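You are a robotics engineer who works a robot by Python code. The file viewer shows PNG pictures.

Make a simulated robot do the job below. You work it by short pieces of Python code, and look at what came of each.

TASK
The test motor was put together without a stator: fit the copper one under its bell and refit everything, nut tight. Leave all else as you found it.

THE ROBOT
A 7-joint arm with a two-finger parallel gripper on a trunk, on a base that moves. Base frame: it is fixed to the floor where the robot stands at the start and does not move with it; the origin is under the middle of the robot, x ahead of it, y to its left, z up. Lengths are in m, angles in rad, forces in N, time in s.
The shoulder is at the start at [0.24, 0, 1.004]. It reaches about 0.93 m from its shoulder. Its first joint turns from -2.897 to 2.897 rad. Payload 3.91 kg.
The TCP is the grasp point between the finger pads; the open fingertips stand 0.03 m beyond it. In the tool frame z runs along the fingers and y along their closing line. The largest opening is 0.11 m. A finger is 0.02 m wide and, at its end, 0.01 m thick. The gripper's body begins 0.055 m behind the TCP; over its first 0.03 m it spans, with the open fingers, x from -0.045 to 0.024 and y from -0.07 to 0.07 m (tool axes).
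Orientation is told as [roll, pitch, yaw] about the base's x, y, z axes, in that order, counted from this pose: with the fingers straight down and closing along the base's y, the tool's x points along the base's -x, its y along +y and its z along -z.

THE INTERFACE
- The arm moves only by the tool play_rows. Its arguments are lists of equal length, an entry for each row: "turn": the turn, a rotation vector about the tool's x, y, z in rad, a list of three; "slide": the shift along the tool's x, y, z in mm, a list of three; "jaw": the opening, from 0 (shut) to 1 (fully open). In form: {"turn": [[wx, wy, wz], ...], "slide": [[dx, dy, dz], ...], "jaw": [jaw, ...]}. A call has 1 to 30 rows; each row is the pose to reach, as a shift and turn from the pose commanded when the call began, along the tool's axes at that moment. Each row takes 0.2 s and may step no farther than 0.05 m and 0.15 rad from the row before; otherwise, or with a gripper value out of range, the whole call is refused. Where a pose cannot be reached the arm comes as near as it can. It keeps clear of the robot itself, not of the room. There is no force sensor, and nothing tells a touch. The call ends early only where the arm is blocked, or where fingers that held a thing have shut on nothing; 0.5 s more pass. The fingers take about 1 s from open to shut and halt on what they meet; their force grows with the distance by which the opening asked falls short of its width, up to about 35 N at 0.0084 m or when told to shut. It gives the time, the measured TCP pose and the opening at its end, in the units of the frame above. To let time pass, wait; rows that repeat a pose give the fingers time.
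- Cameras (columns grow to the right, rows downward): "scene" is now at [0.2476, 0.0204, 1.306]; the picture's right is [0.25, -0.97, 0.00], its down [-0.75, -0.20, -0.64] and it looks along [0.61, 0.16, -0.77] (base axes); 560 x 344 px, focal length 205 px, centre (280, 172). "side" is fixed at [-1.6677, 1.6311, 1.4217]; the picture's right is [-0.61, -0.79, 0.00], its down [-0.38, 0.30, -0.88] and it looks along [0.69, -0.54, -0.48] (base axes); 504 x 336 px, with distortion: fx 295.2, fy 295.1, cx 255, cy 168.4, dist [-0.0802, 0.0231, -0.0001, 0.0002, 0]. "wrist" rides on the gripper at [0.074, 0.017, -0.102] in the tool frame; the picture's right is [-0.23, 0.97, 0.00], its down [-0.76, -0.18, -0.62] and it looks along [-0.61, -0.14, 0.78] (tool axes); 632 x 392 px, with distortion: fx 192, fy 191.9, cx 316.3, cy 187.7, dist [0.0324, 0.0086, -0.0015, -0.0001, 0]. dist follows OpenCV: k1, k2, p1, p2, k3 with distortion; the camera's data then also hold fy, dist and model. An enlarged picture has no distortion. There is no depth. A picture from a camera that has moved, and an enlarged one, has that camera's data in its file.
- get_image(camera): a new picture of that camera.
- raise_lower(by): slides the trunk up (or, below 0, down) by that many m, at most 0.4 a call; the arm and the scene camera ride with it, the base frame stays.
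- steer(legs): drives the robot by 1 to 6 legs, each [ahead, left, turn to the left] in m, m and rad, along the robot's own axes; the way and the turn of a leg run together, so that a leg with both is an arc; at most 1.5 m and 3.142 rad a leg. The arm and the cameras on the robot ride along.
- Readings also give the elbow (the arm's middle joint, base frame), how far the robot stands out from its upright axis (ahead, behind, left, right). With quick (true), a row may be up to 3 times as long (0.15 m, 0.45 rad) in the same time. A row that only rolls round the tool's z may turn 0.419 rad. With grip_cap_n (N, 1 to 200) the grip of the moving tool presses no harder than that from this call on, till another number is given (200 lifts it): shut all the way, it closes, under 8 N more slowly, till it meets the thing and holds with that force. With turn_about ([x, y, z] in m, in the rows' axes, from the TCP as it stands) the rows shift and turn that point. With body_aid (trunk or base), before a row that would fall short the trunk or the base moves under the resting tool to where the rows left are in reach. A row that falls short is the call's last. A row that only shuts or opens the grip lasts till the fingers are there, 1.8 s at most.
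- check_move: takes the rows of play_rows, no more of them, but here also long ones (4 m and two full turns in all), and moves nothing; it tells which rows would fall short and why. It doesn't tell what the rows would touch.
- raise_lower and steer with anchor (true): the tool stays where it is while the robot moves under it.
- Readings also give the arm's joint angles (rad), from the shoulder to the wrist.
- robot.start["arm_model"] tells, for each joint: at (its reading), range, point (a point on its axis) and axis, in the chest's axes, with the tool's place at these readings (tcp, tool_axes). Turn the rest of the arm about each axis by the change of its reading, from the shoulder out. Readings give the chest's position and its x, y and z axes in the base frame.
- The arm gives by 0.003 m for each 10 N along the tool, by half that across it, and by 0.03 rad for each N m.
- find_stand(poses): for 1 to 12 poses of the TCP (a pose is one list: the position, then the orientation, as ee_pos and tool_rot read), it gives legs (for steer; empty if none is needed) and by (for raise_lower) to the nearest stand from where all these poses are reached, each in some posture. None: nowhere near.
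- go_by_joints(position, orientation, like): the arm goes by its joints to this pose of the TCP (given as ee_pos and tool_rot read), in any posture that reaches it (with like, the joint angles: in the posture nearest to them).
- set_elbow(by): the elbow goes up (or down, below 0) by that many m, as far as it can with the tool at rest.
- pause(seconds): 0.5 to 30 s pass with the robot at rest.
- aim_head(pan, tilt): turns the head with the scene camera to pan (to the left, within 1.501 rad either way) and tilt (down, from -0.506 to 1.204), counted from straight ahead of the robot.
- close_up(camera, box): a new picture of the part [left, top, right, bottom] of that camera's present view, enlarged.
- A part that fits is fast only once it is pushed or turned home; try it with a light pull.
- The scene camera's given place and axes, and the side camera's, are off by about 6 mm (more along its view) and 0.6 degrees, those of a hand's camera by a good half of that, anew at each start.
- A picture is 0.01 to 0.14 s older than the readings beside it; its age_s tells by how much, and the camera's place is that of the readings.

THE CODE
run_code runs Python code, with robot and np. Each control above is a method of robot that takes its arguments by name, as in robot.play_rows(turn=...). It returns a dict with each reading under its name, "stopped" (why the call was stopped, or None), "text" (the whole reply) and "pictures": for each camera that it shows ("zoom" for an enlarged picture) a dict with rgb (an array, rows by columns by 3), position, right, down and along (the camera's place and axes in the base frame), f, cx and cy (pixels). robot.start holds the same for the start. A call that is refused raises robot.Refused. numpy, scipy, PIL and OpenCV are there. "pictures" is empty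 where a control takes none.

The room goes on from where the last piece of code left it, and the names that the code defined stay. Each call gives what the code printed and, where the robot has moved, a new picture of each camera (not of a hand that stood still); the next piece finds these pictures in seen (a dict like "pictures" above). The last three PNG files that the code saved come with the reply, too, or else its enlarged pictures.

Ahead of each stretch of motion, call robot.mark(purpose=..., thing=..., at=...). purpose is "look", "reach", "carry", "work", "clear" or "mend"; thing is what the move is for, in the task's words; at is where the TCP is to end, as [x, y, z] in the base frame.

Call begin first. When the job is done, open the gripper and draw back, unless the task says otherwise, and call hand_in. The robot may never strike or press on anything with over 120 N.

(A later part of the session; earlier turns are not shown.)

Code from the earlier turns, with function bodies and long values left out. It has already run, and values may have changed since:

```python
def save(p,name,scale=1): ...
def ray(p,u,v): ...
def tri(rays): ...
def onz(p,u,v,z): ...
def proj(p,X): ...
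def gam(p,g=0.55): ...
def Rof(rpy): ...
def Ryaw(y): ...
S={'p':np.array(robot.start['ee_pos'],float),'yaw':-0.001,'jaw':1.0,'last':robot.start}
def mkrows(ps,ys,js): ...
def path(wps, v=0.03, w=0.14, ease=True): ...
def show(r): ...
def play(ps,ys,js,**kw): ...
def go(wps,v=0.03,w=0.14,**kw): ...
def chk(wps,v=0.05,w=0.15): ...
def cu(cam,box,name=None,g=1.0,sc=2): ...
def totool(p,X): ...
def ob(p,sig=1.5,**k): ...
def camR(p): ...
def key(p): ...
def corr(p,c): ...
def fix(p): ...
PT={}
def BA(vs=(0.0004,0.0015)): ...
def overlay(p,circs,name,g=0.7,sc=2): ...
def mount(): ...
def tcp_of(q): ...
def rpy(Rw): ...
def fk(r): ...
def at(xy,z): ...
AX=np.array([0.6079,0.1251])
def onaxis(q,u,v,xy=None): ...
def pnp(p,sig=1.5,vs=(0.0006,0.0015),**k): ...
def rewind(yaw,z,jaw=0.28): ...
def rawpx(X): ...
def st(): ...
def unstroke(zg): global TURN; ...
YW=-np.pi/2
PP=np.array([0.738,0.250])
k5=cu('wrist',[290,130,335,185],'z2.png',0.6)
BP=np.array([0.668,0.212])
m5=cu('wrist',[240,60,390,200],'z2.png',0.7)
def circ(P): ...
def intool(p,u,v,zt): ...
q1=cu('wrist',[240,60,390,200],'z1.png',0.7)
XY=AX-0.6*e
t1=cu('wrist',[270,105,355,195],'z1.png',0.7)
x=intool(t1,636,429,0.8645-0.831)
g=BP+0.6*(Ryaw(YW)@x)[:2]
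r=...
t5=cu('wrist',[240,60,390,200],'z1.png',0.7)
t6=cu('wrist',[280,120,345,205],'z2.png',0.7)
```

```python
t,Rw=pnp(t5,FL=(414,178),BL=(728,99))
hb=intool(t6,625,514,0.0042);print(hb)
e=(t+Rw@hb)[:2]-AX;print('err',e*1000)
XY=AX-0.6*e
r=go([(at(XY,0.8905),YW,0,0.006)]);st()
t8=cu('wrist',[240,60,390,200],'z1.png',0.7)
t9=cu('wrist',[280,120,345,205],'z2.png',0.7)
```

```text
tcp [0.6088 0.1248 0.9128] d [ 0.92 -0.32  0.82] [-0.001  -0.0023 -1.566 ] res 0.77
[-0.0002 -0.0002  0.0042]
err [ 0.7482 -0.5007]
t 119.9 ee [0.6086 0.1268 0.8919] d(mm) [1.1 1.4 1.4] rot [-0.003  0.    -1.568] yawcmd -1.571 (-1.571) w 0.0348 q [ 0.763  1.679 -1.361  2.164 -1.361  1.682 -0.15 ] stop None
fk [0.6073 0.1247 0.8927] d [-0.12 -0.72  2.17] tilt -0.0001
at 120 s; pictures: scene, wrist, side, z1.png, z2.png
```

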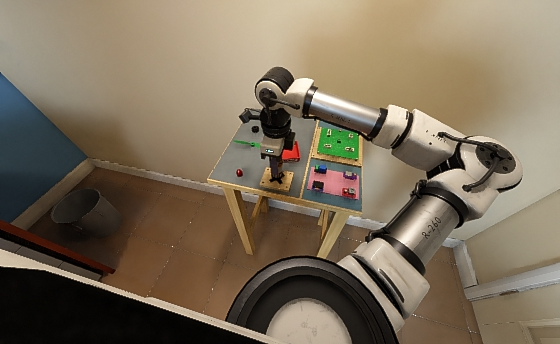

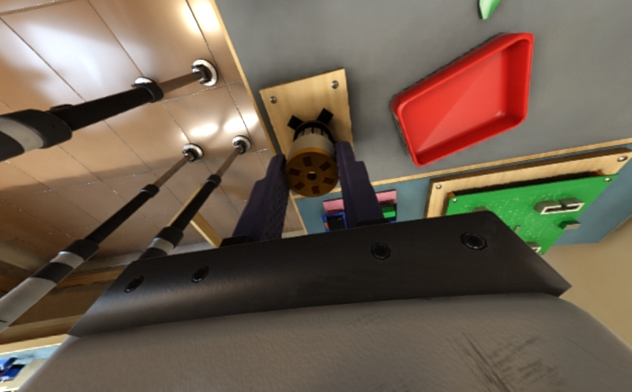

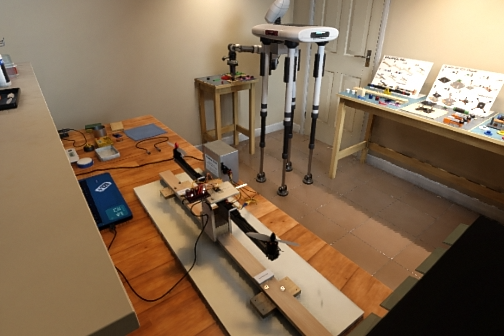

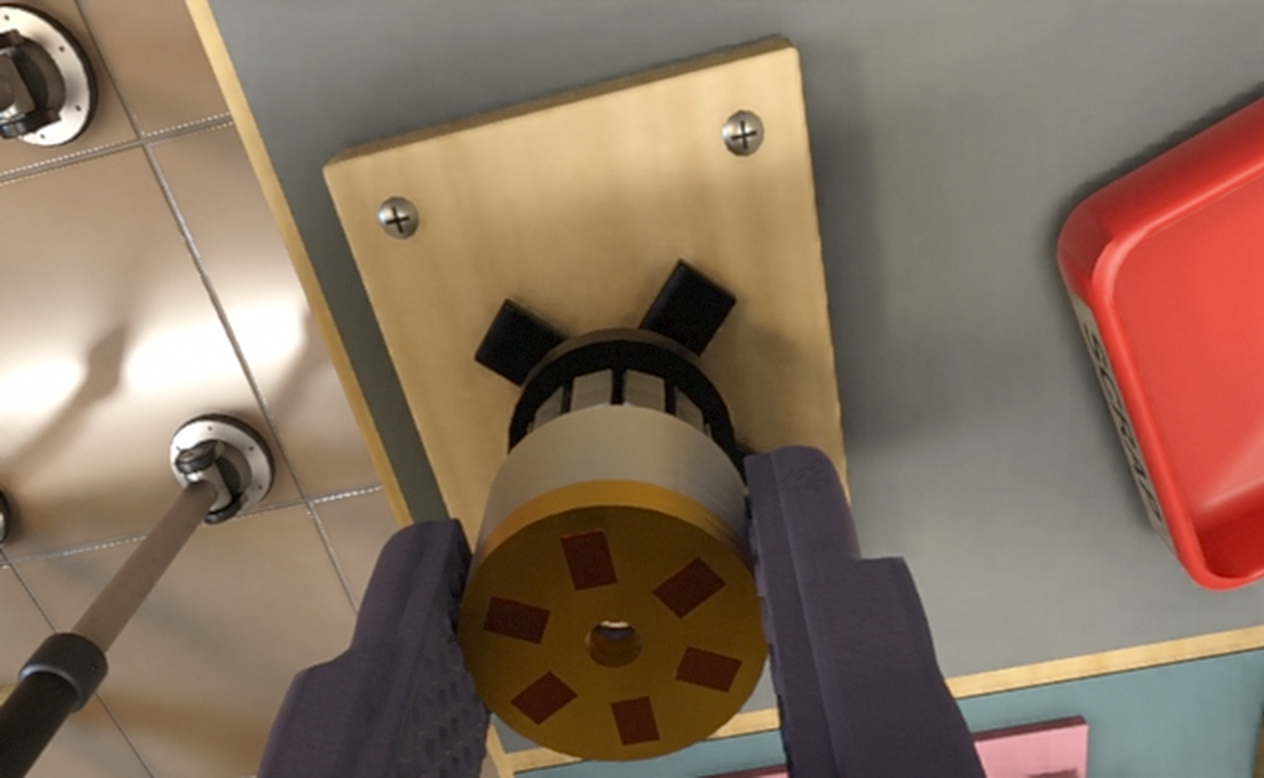

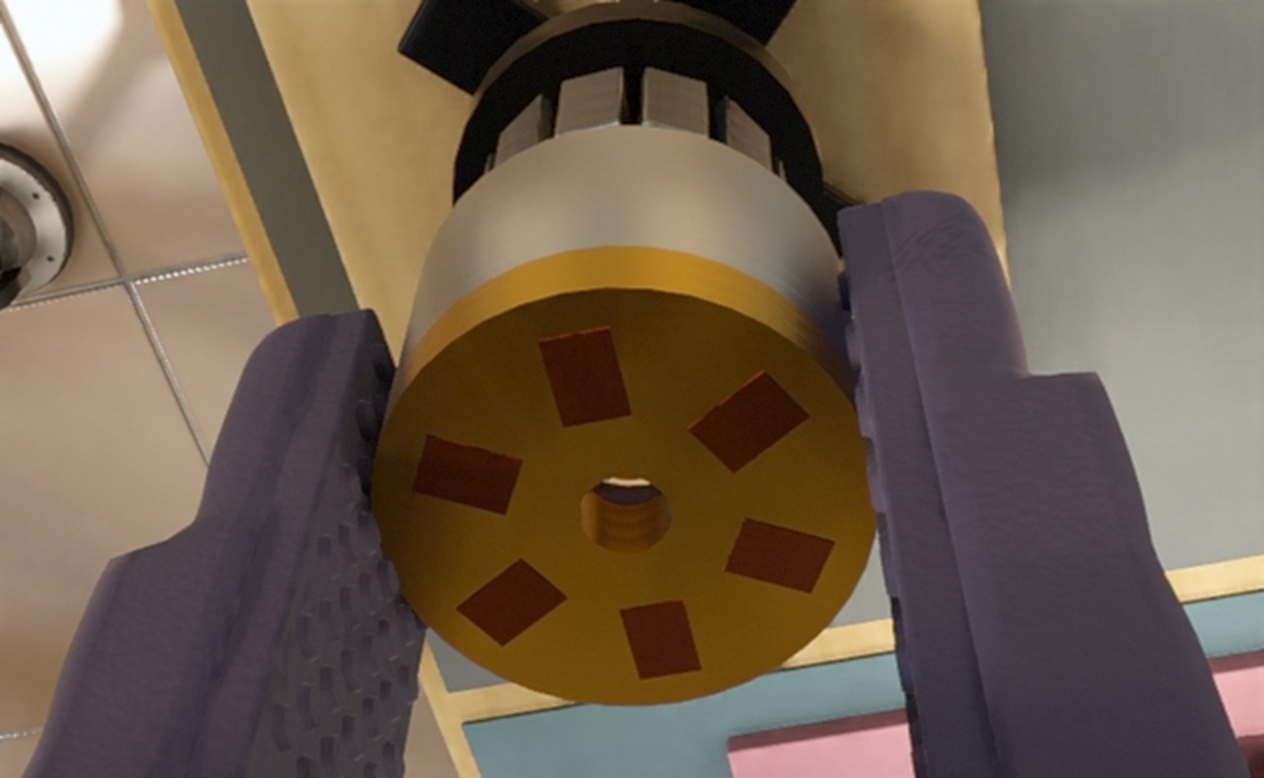

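```python
t,Rw=pnp(t8,FL=(398,218),BL=(743,133))
e=(t+Rw@hb)[:2]-AX;print('err',e*1000)
XY=XY-0.7*e
r=go([(at(XY,0.8835),YW,0,0.002)]);p_=st()
if r['chest axes'][0][2]<0.0003:
    r=go([(at(XY,0.876),YW,0,0.0025)]);p_=st()
    if r['chest axes'][0][2]<0.0003:
        r=go([(at(XY,0.8615),YW,0,0.003)]);p_=st()
u1=cu('wrist',[240,60,390,200],'z1.png',0.7)
u2=cu('wrist',[280,120,345,205],'z2.png',0.7)
u3=cu('side',[221,64,247,86],'z3.png',0.7)
```

```text
tcp [0.6081 0.1258 0.8912] d [0.65 0.38 0.71] [-0.0013 -0.002  -1.5664] res 1.73
err [0.0348 0.5001]
t 121.2 ee [0.607  0.1255 0.885 ] d(mm) [-0.4  0.4  1.5] rot [-0.001  0.    -1.568] yawcmd -1.571 (-1.571) w 0.0348 q [ 0.768  1.67  -1.377  2.171 -1.377  1.672 -0.15 ] stop None
fk [0.6073 0.1235 0.8852] d [-0.14 -1.52  1.73] tilt 0.0
t 122.0 ee [0.6069 0.1242 0.8768] d(mm) [-0.5 -0.9  0.8] rot [-0.001  0.    -1.568] yawcmd -1.571 (-1.571) w 0.0348 q [ 0.77   1.663 -1.393  2.178 -1.393  1.662 -0.148] stop None
fk [0.6071 0.1233 0.878 ] d [-0.37 -1.71  2.  ] tilt -0.0001
t 123.3 ee [0.6077 0.1259 0.8652] d(mm) [0.3 0.8 3.7] rot [-0.001  0.    -1.568] yawcmd -1.571 (-1.571) w 0.0348 q [ 0.768  1.649 -1.421  2.182 -1.421  1.648 -0.15 ] stop None
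fk [0.6075 0.124  0.8661] d [ 0.11 -1.07  4.64] tilt 0.0005
at 123 s; pictures: scene, wrist, side, z1.png, z2.png, z3.png
```

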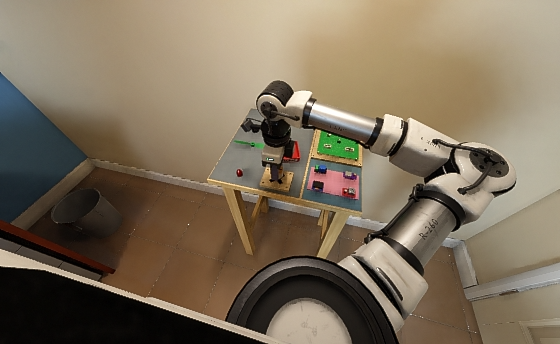

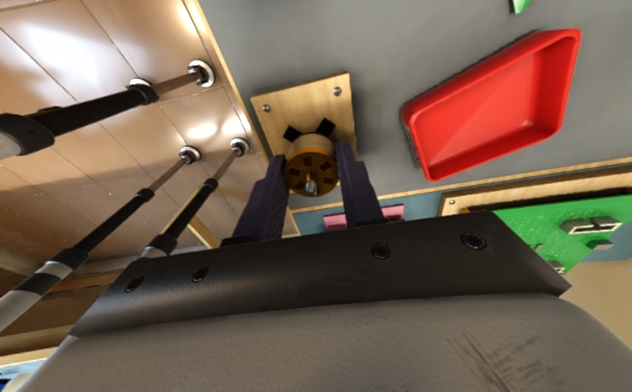

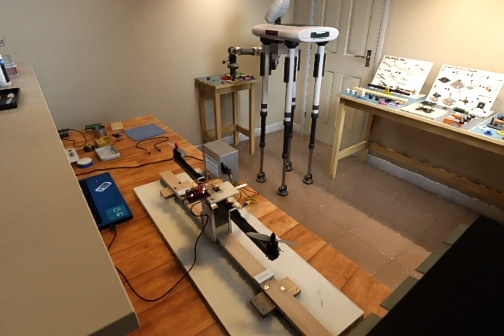

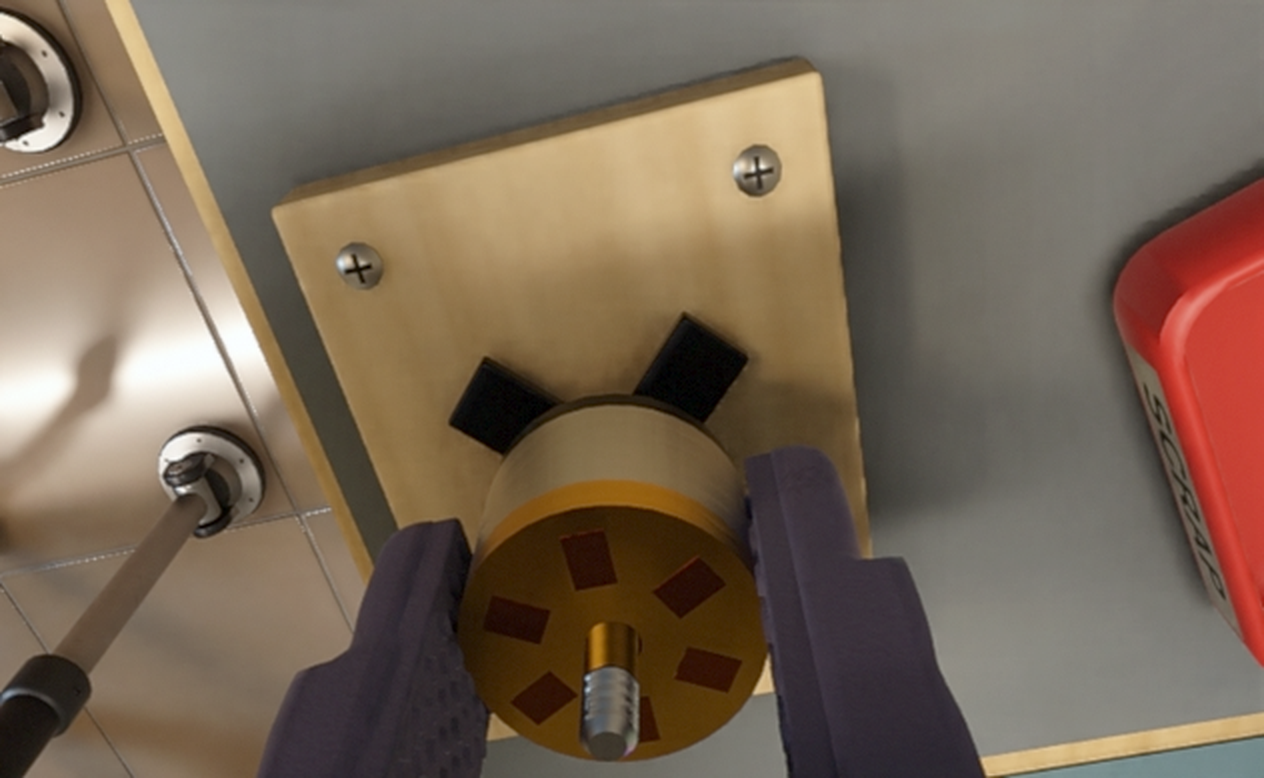

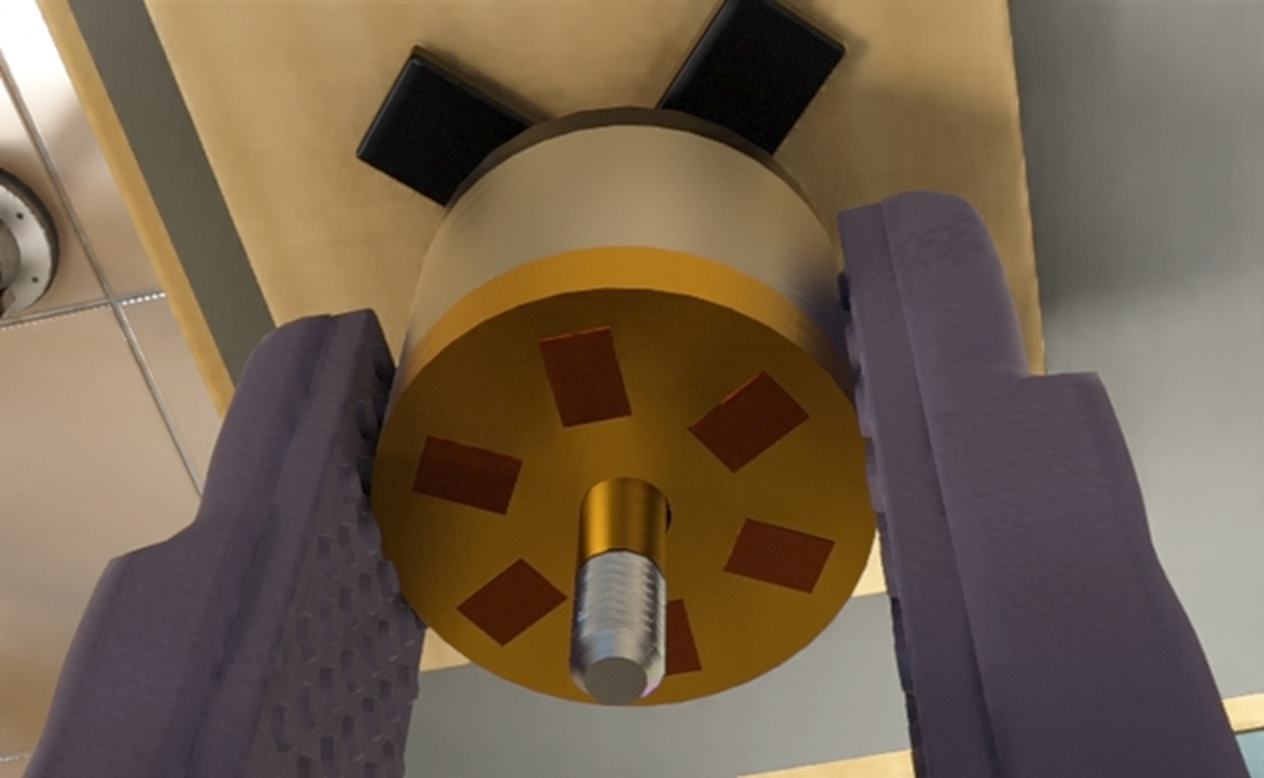

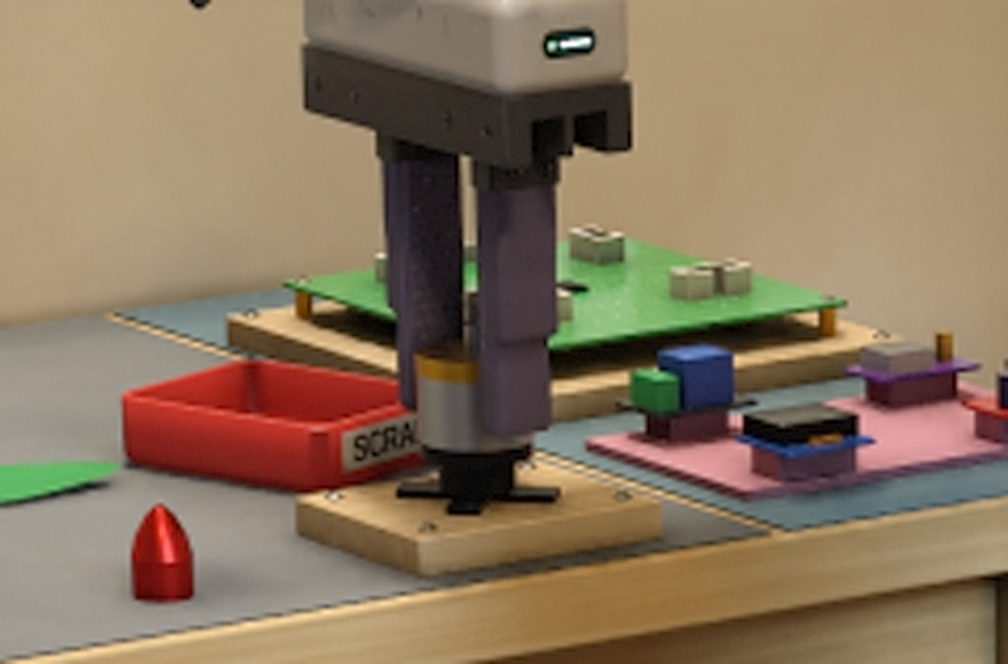

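```python
robot.mark(purpose='clear',thing='bell',at=at(AX,0.91))
r=play([np.array(at(XY,z)) for z in (0.8648,0.8648)],[YW]*2,[0,0.45])
r=go([(at(AX,0.908),YW,0.45,0.016)])
robot.mark(purpose='reach',thing='propeller',at=at(PP,0.830))
r=go([(at(AX+[0.012,0.012],0.915),YW,0.45,0.02),(at(PP-[0.012,0.012],0.885),YW,0.28,0.035),(at(PP,0.865),YW,0.28,0.02),(at(PP,0.85),YW,0.28,0.012)]);st()
v1=cu('wrist',[270,105,355,195],'z1.png',0.7)
v2=cu('scene',[262,152,294,186],'z2.png',0.7)
v3=cu('wrist',[200,20,420,230],'z3.png',0.7)
```

```text
t 124.2 ee [0.6066 0.1246 0.8643] d(mm) [-0.8 -0.5 -0.5] rot [-0.001  0.    -1.568] yawcmd -1.571 (-1.571) w 0.0495 q [ 0.77   1.649 -1.421  2.187 -1.419  1.648 -0.147] stop None
t 125.3 ee [0.6089 0.1249 0.9089] d(mm) [ 1.  -0.2  0.9] rot [-0.001  0.    -1.568] yawcmd -1.571 (-1.571) w 0.0495 q [ 0.764  1.705 -1.33   2.15  -1.325  1.696 -0.157] stop None
t 127.5 ee [0.7391 0.2532 0.8513] d(mm) [1.1 3.2 1.3] rot [-0.001 -0.003 -1.565] yawcmd -1.571 (-1.571) w 0.0297 q [ 0.314  1.662 -1.529  1.557 -1.48   1.616 -0.328] stop None
fk [0.7386 0.2504 0.8522] d [0.61 0.36 2.2 ] tilt 0.0
at 128 s; pictures: scene, wrist, side, z1.png, z2.png, z3.png
```

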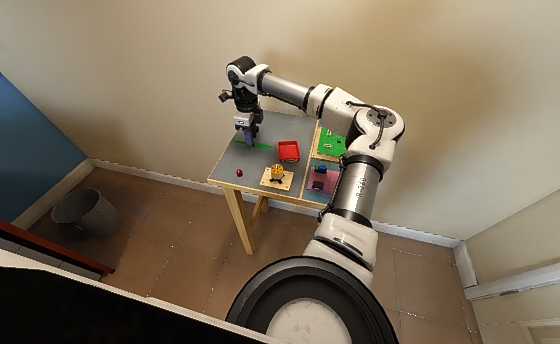

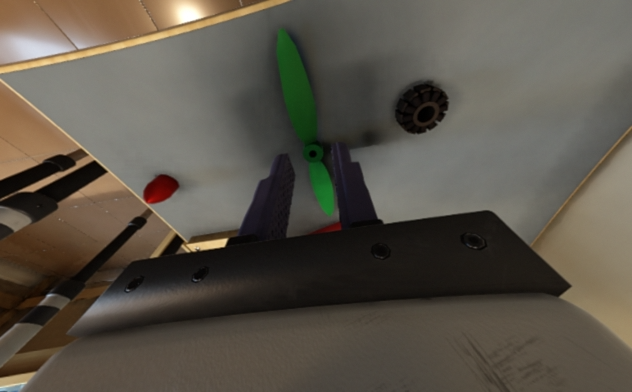

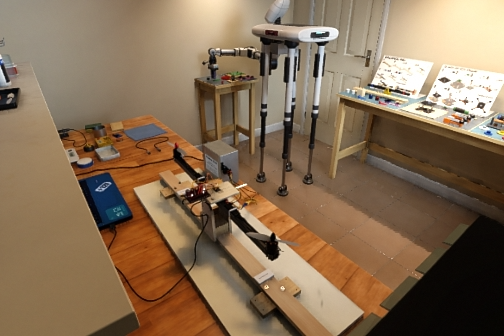

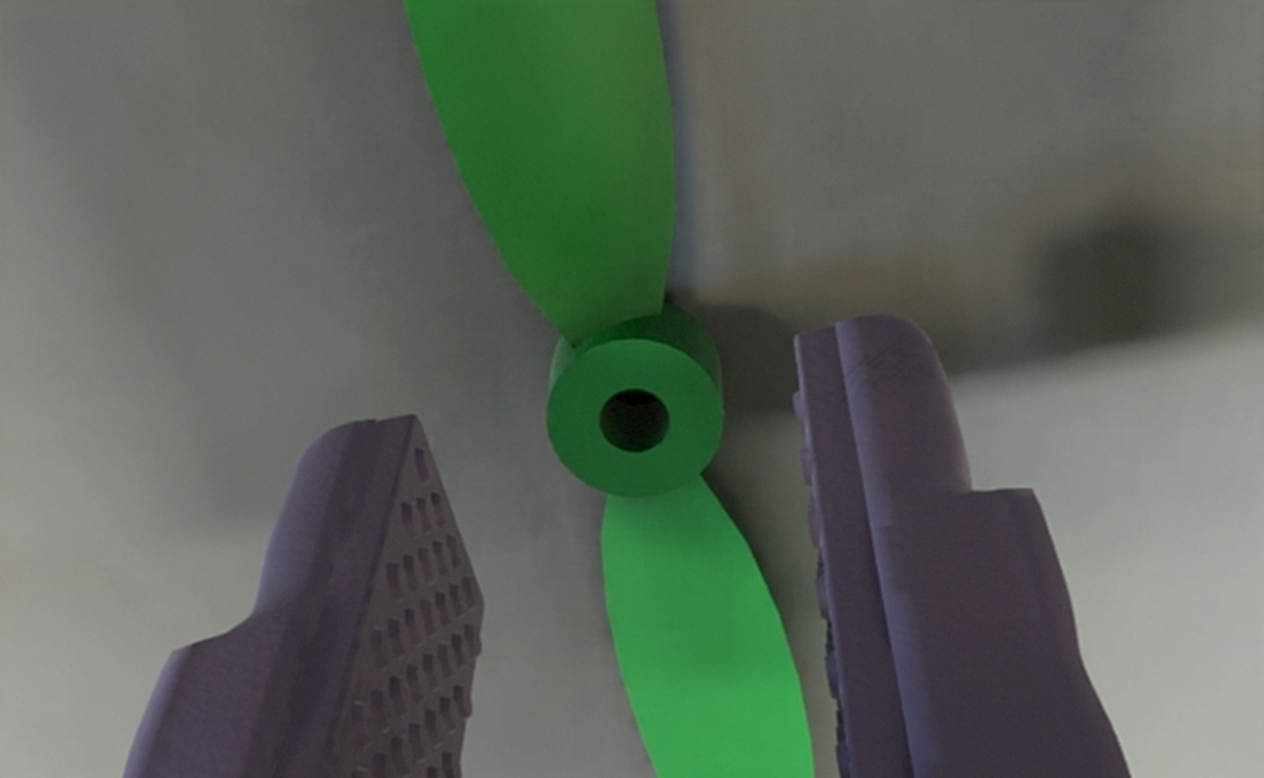

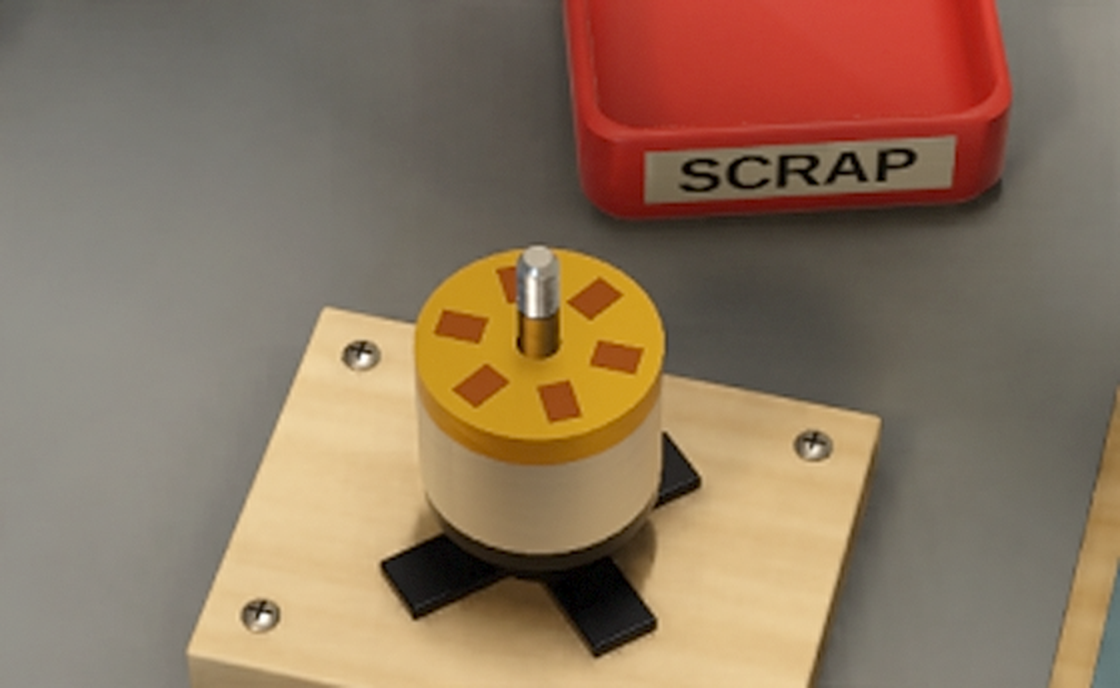

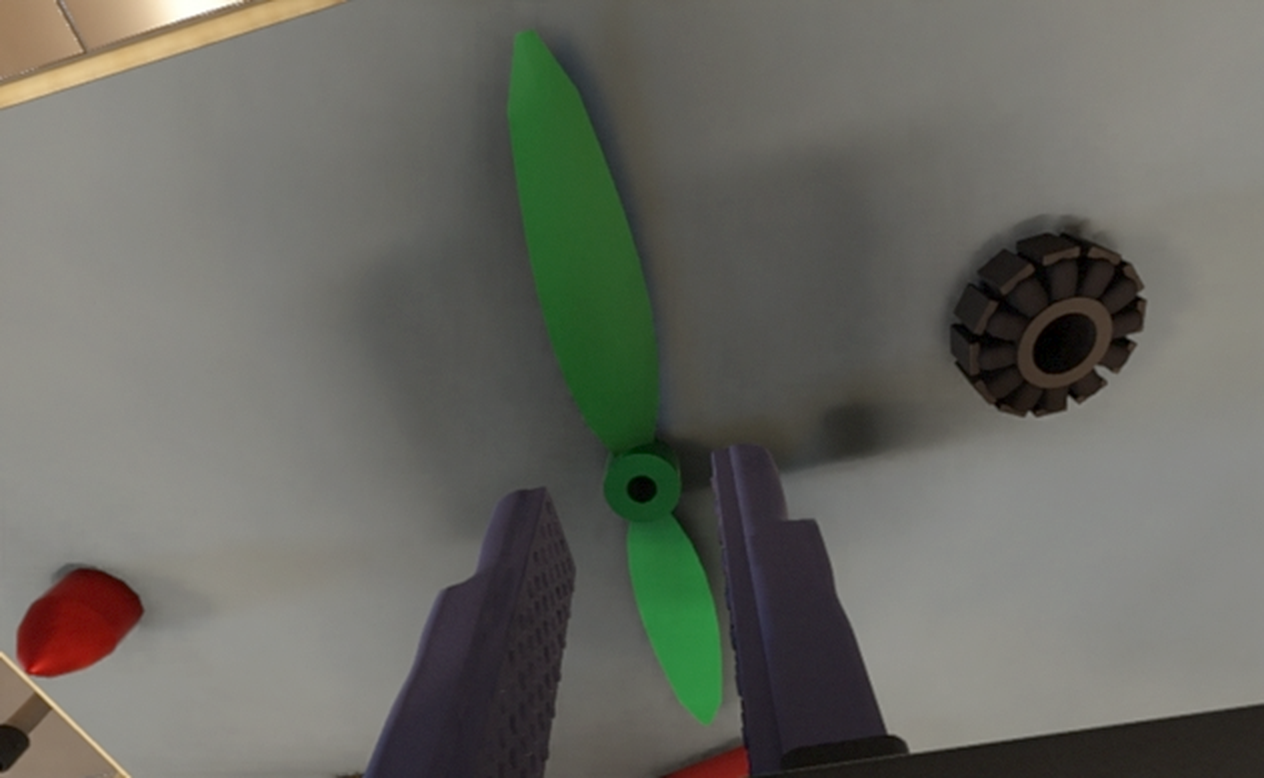

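```python
x=intool(v1,634,420,0.851-0.8142);print(x)
g=PP+0.6*(Ryaw(YW)@x)[:2]
r=go([(at(g,0.8299),YW,0.28,0.007)]);st()
r=play([S['p']],[YW],[0.0]);zp=st()[2]
assert 0.0135<r['width']<0.017
robot.mark(purpose='carry',thing='propeller',at=at(AX,0.886))
r=go([(at(g,0.875),YW,0,0.02),(at(g-[0.02,0.02],0.912),YW,0),(at(AX+[0.010,0.010],0.922),YW,0,0.035),(at(AX,0.917),YW,0,0.012),(at(XY,0.9075),YW,0,0.004)]);st()
v5=cu('wrist',[240,60,390,200],'z1.png',0.7)
v6=cu('wrist',[290,130,335,185],'z2.png',0.6)
v7=cu('side',[221,64,247,86],'z3.png',0.7)
```

```text
[-0.0013 -0.0004  0.0368]
t 128.5 ee [0.7389 0.2498 0.8311] d(mm) [1.1 0.6 1.2] rot [-0.001 -0.001 -1.567] yawcmd -1.571 (-1.571) w 0.0297 q [ 0.321  1.62  -1.543  1.573 -1.52   1.602 -0.321] stop None
fk [0.7372 0.2486 0.83  ] d [-0.54 -0.61  0.1 ] tilt 0.0
t 129.5 ee [0.7389 0.2498 0.831 ] d(mm) [1.1 0.6 1.1] rot [-0.001 -0.001 -1.567] yawcmd -1.571 (-1.571) w 0.0145 q [ 0.321  1.62  -1.543  1.574 -1.52   1.602 -0.321] stop None
fk [0.7369 0.2487 0.83  ] d [-0.87 -0.47  0.08] tilt 0.0
t 132.3 ee [0.6072 0.1247 0.9095] d(mm) [-0.2 -0.4  2. ] rot [-0.003  0.001 -1.568] yawcmd -1.571 (-1.571) w 0.0145 q [ 0.763  1.693 -1.325  2.155 -1.33   1.707 -0.152] stop None
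fk [0.6067 0.1233 0.9085] d [-0.69 -1.73  1.  ] tilt -0.0001
at 132 s; pictures: scene, wrist, side, z1.png, z2.png, z3.png
```

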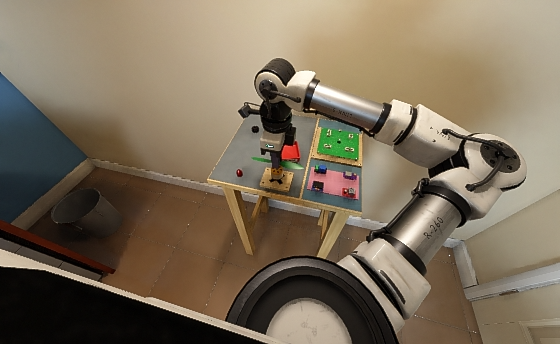

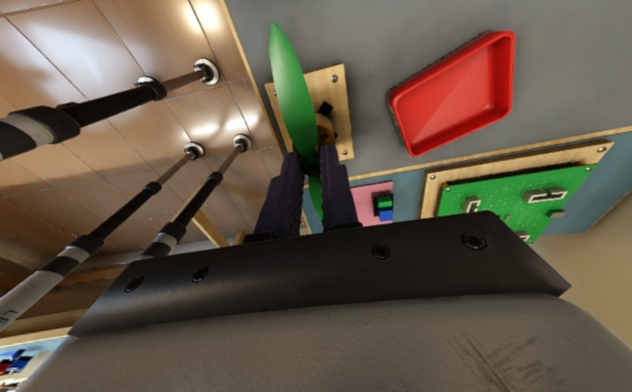

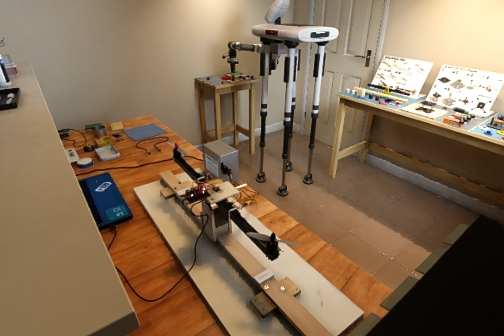

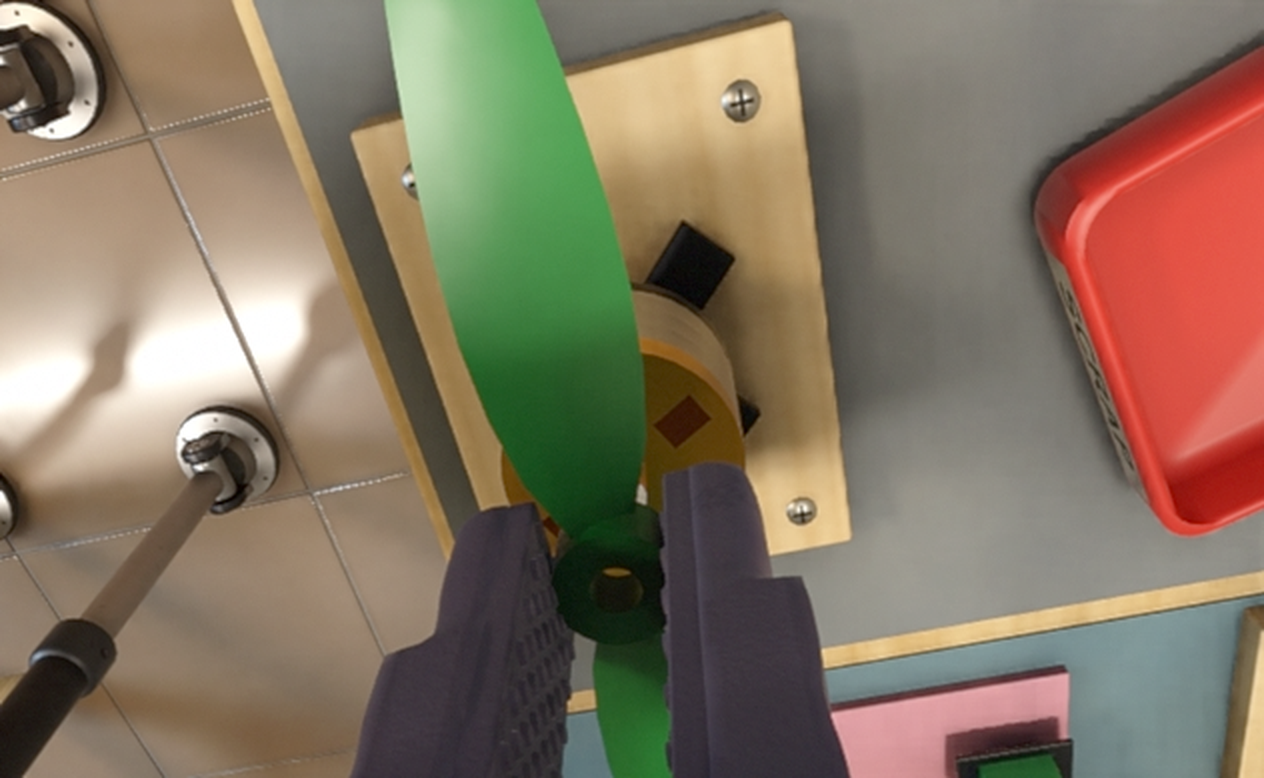

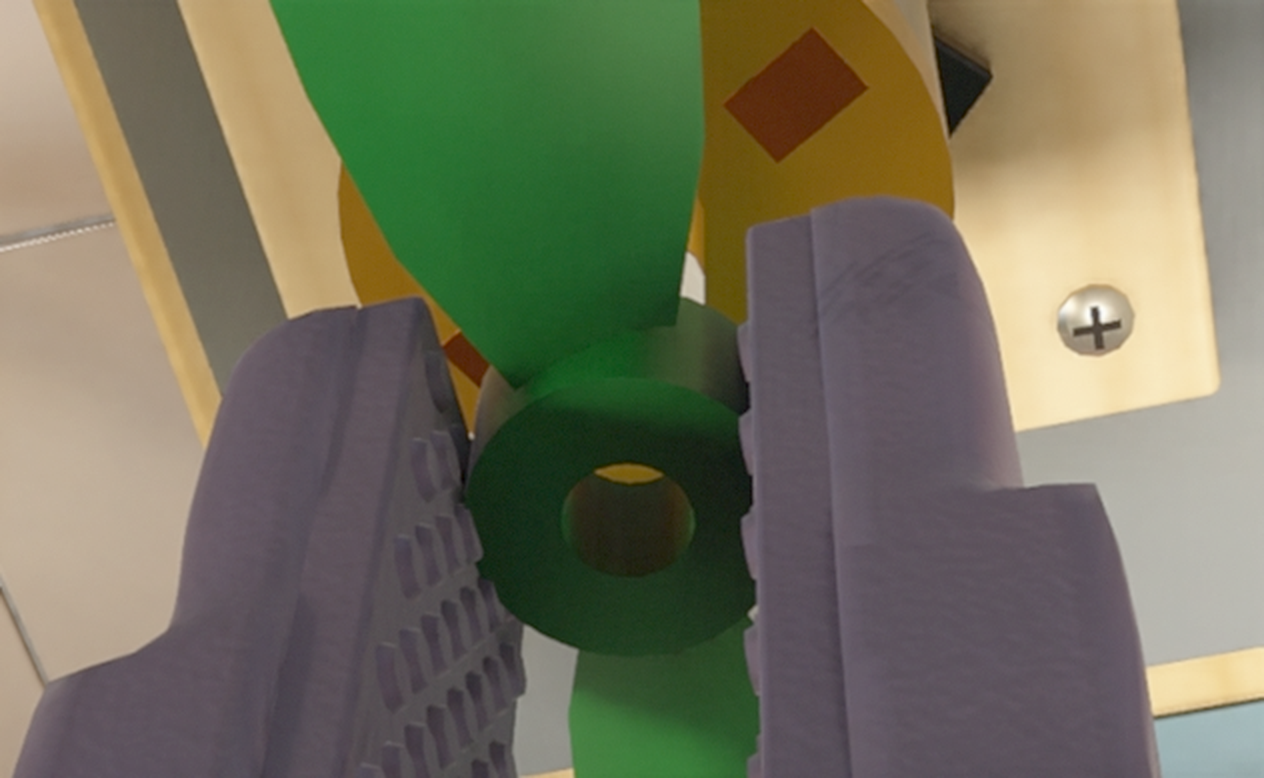

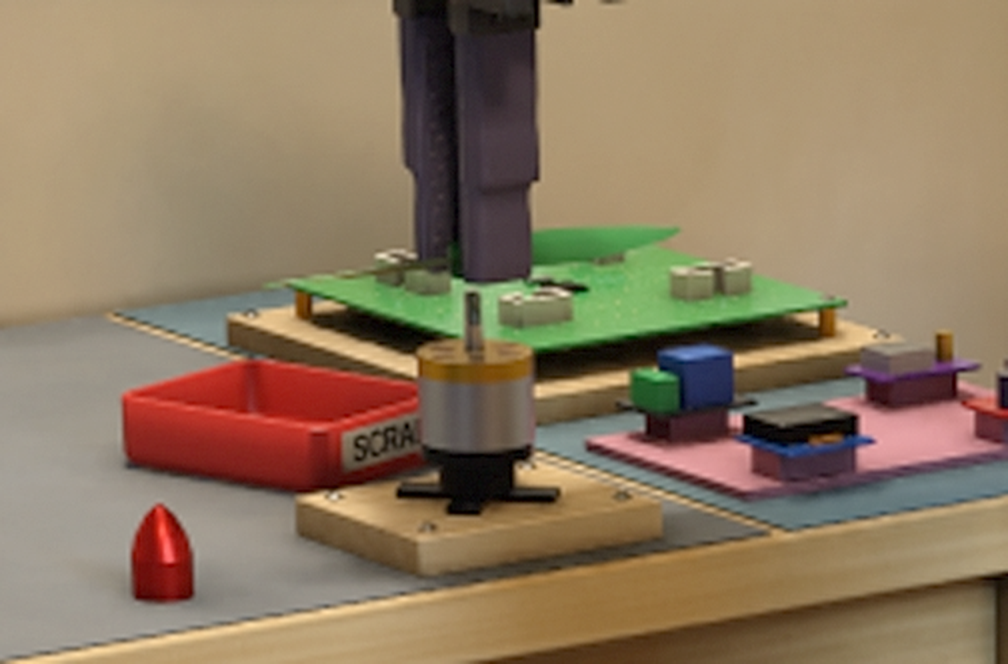

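```python
PT['FLc']=np.mean([onz(fix(t5),347/2,132/2,0.817),onz(fix(m5),362/2,127/2,0.817),onz(fix(q1),347/2,135/2,0.817)],0)
t,Rw=pnp(v5,BL=(741,101),BR=(802,512),FLc=(351,133))
hp=intool(v6,628,519,0.0157);print(hp,intool(k5,627,514,0.0157))
hp[2]=0.0247
e=(t+Rw@hp)[:2]-AX;print('err',e*1000)
overlay(v6,[(AX,0.8696,0.003),(AX,0.879,0.002),(AX,0.861,0.0175)],'z1.png')
```

```text
tcp [0.607  0.1246 0.9078] d [-0.44 -0.49  0.25] [-0.002  -0.0029 -1.5676] res 1.15
[-0.0001 -0.0001  0.0157] [ 0.0002 -0.      0.0157]
err [-1.0261 -0.738 ]
at 132 s; pictures: z1.png
```

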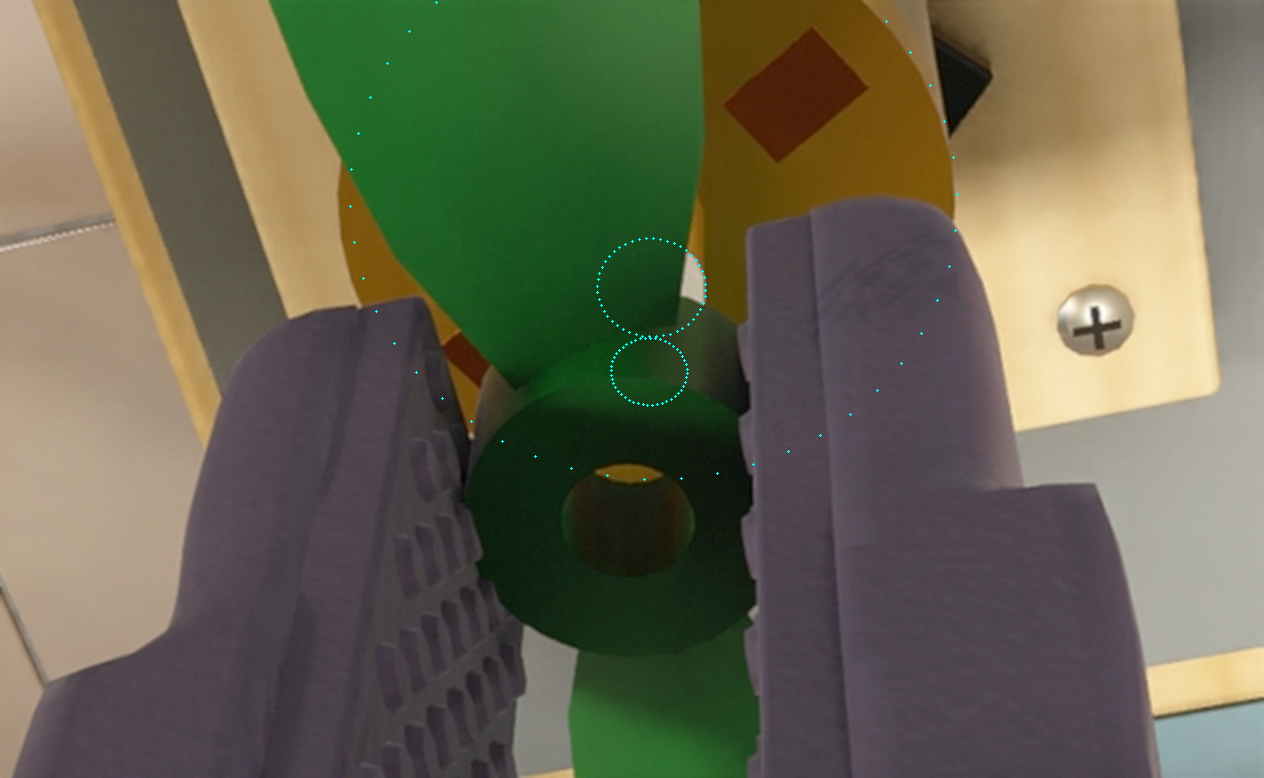

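```python
XY=XY-0.75*e
r=go([(at(XY,0.9055),YW,0,0.002),(at(XY,0.899),YW,0,0.0017)]);p_=st()
if r['chest axes'][0][2]<0.0003:
    r=go([(at(XY,0.8825),YW,0,0.003)]);p_=st()
w5=cu('wrist',[240,60,390,200],'z1.png',0.7)
w6=cu('wrist',[290,130,335,185],'z2.png',0.6)
w7=cu('side',[221,64,247,86],'z3.png',0.7)
```

```text
t 133.6 ee [0.6093 0.1264 0.8994] d(mm) [1.1 0.8 0.4] rot [-0.005 -0.003 -1.564] yawcmd -1.571 (-1.571) w 0.0145 q [ 0.759  1.684 -1.344  2.154 -1.346  1.698 -0.154] stop None
fk [0.6081 0.1244 0.9007] d [-0.09 -1.18  1.69] tilt 0.0002
t 135.0 ee [0.6084 0.1267 0.8935] d(mm) [ 0.2  1.1 11. ] rot [ 0.003 -0.003 -1.567] yawcmd -1.571 (-1.571) w 0.0145 q [ 0.761  1.676 -1.361  2.162 -1.368  1.686 -0.15 ] stop None
fk [0.6086 0.1246 0.8934] d [ 0.37 -1.03 10.92] tilt 0.0016
at 135 s; pictures: scene, wrist, side, z1.png, z2.png, z3.png
```

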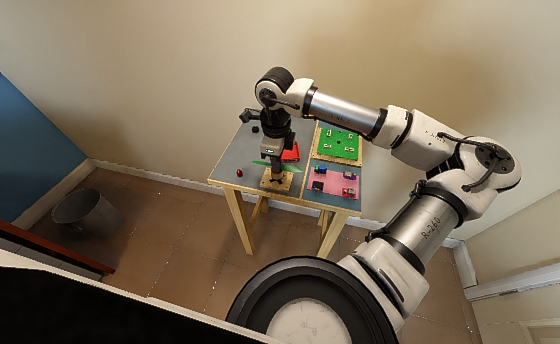

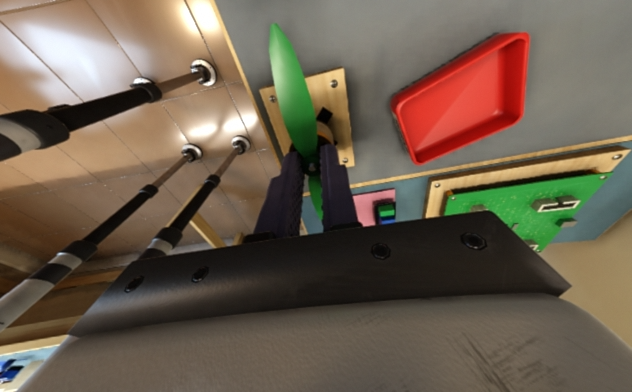

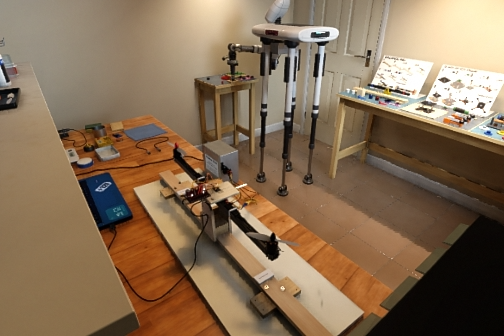

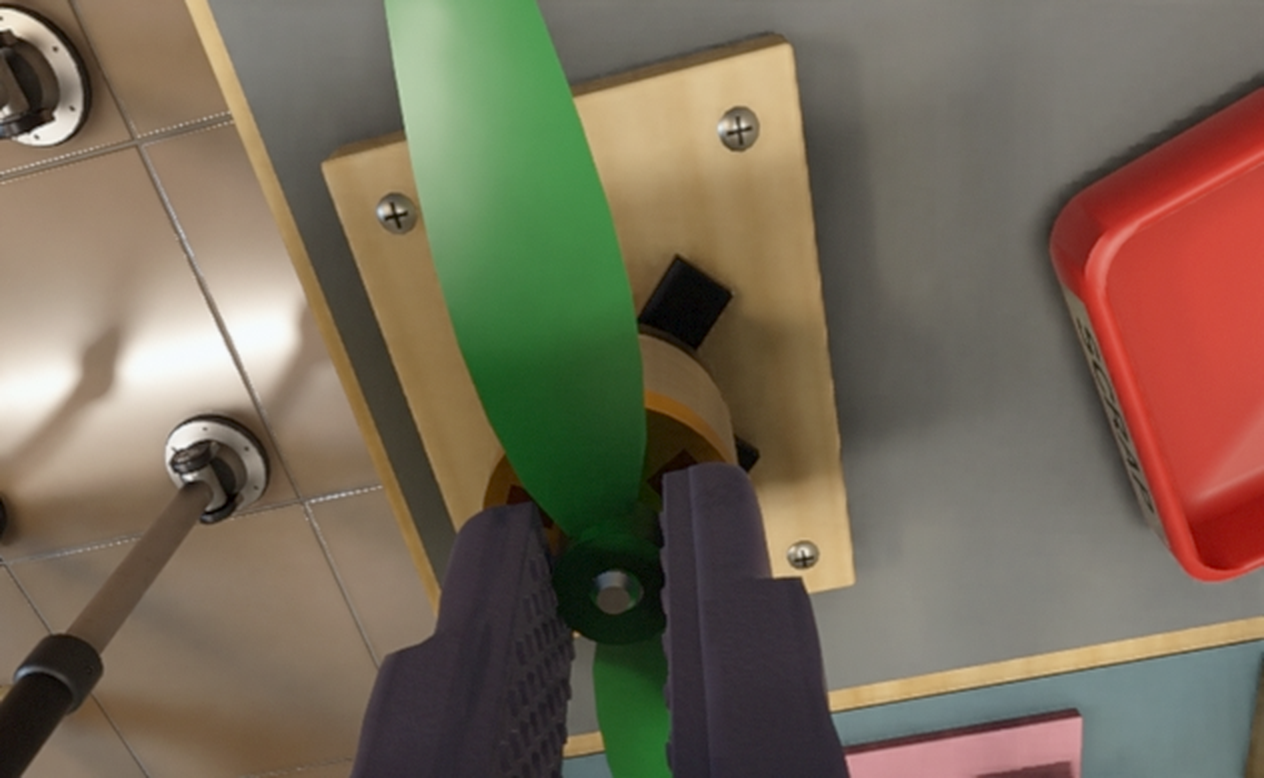

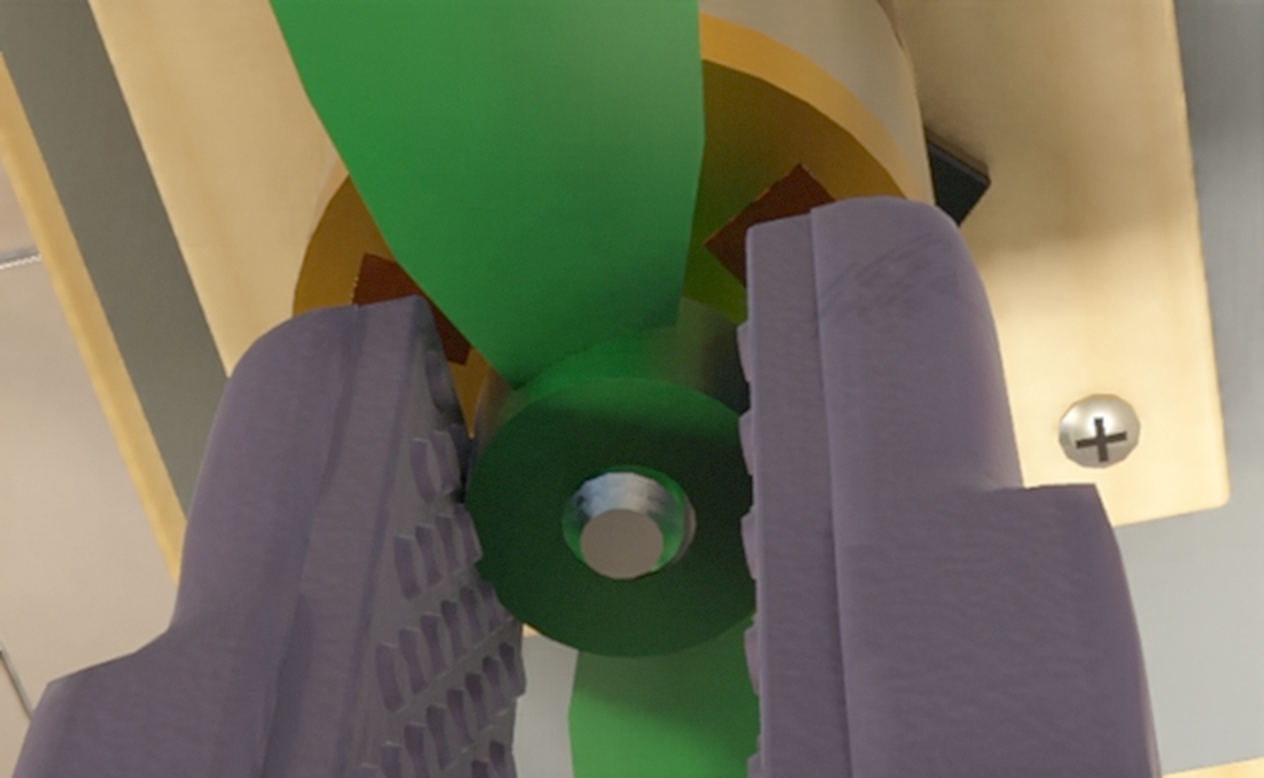

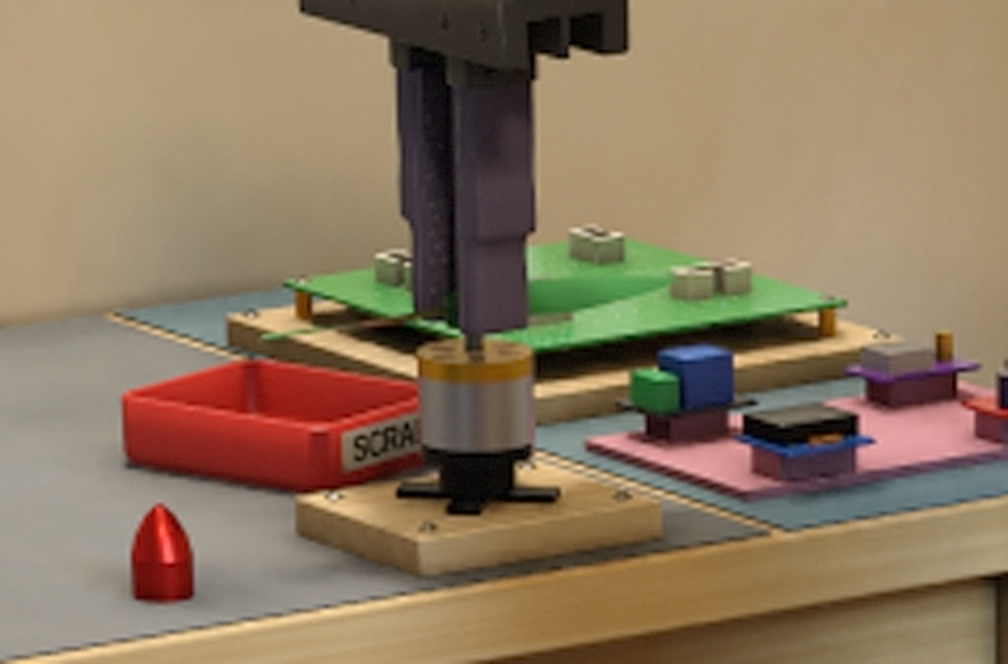

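```python
t,Rw=pnp(w5,FL=(396,214),BL=(739,129),BR=(803,556),SH=(614,599))
e=(t+Rw@hp)[:2]-AX;print('err',e*1000)
robot.mark(purpose='mend',thing='propeller',at=at(AX,0.886))
XY=XY+np.array([-0.0008,-0.0004])
r=play([np.array(at(XY,z)) for z in (0.891,0.895)],[YW]*2,[0,0]);st()
x5=cu('wrist',[240,60,390,200],'z1.png',0.7)
x6=cu('wrist',[298,150,326,182],'z2.png',0.55)
```

```text
tcp [0.6083 0.1256 0.8934] d [ 0.07  0.03 10.89] [ 0.002  -0.0028 -1.5679] res 1.14
err [0.3503 0.3352]
t 135.8 ee [0.6086 0.1255 0.8949] d(mm) [ 1.2  0.3 -0.1] rot [ 0.    -0.002 -1.567] yawcmd -1.571 (-1.571) w 0.0145 q [ 0.763  1.681 -1.353  2.162 -1.356  1.689 -0.15 ] stop None
fk [0.6084 0.1252 0.8964] d [ 1.03 -0.04  1.41] tilt 0.0001
at 136 s; pictures: scene, wrist, side, z1.png, z2.png
```

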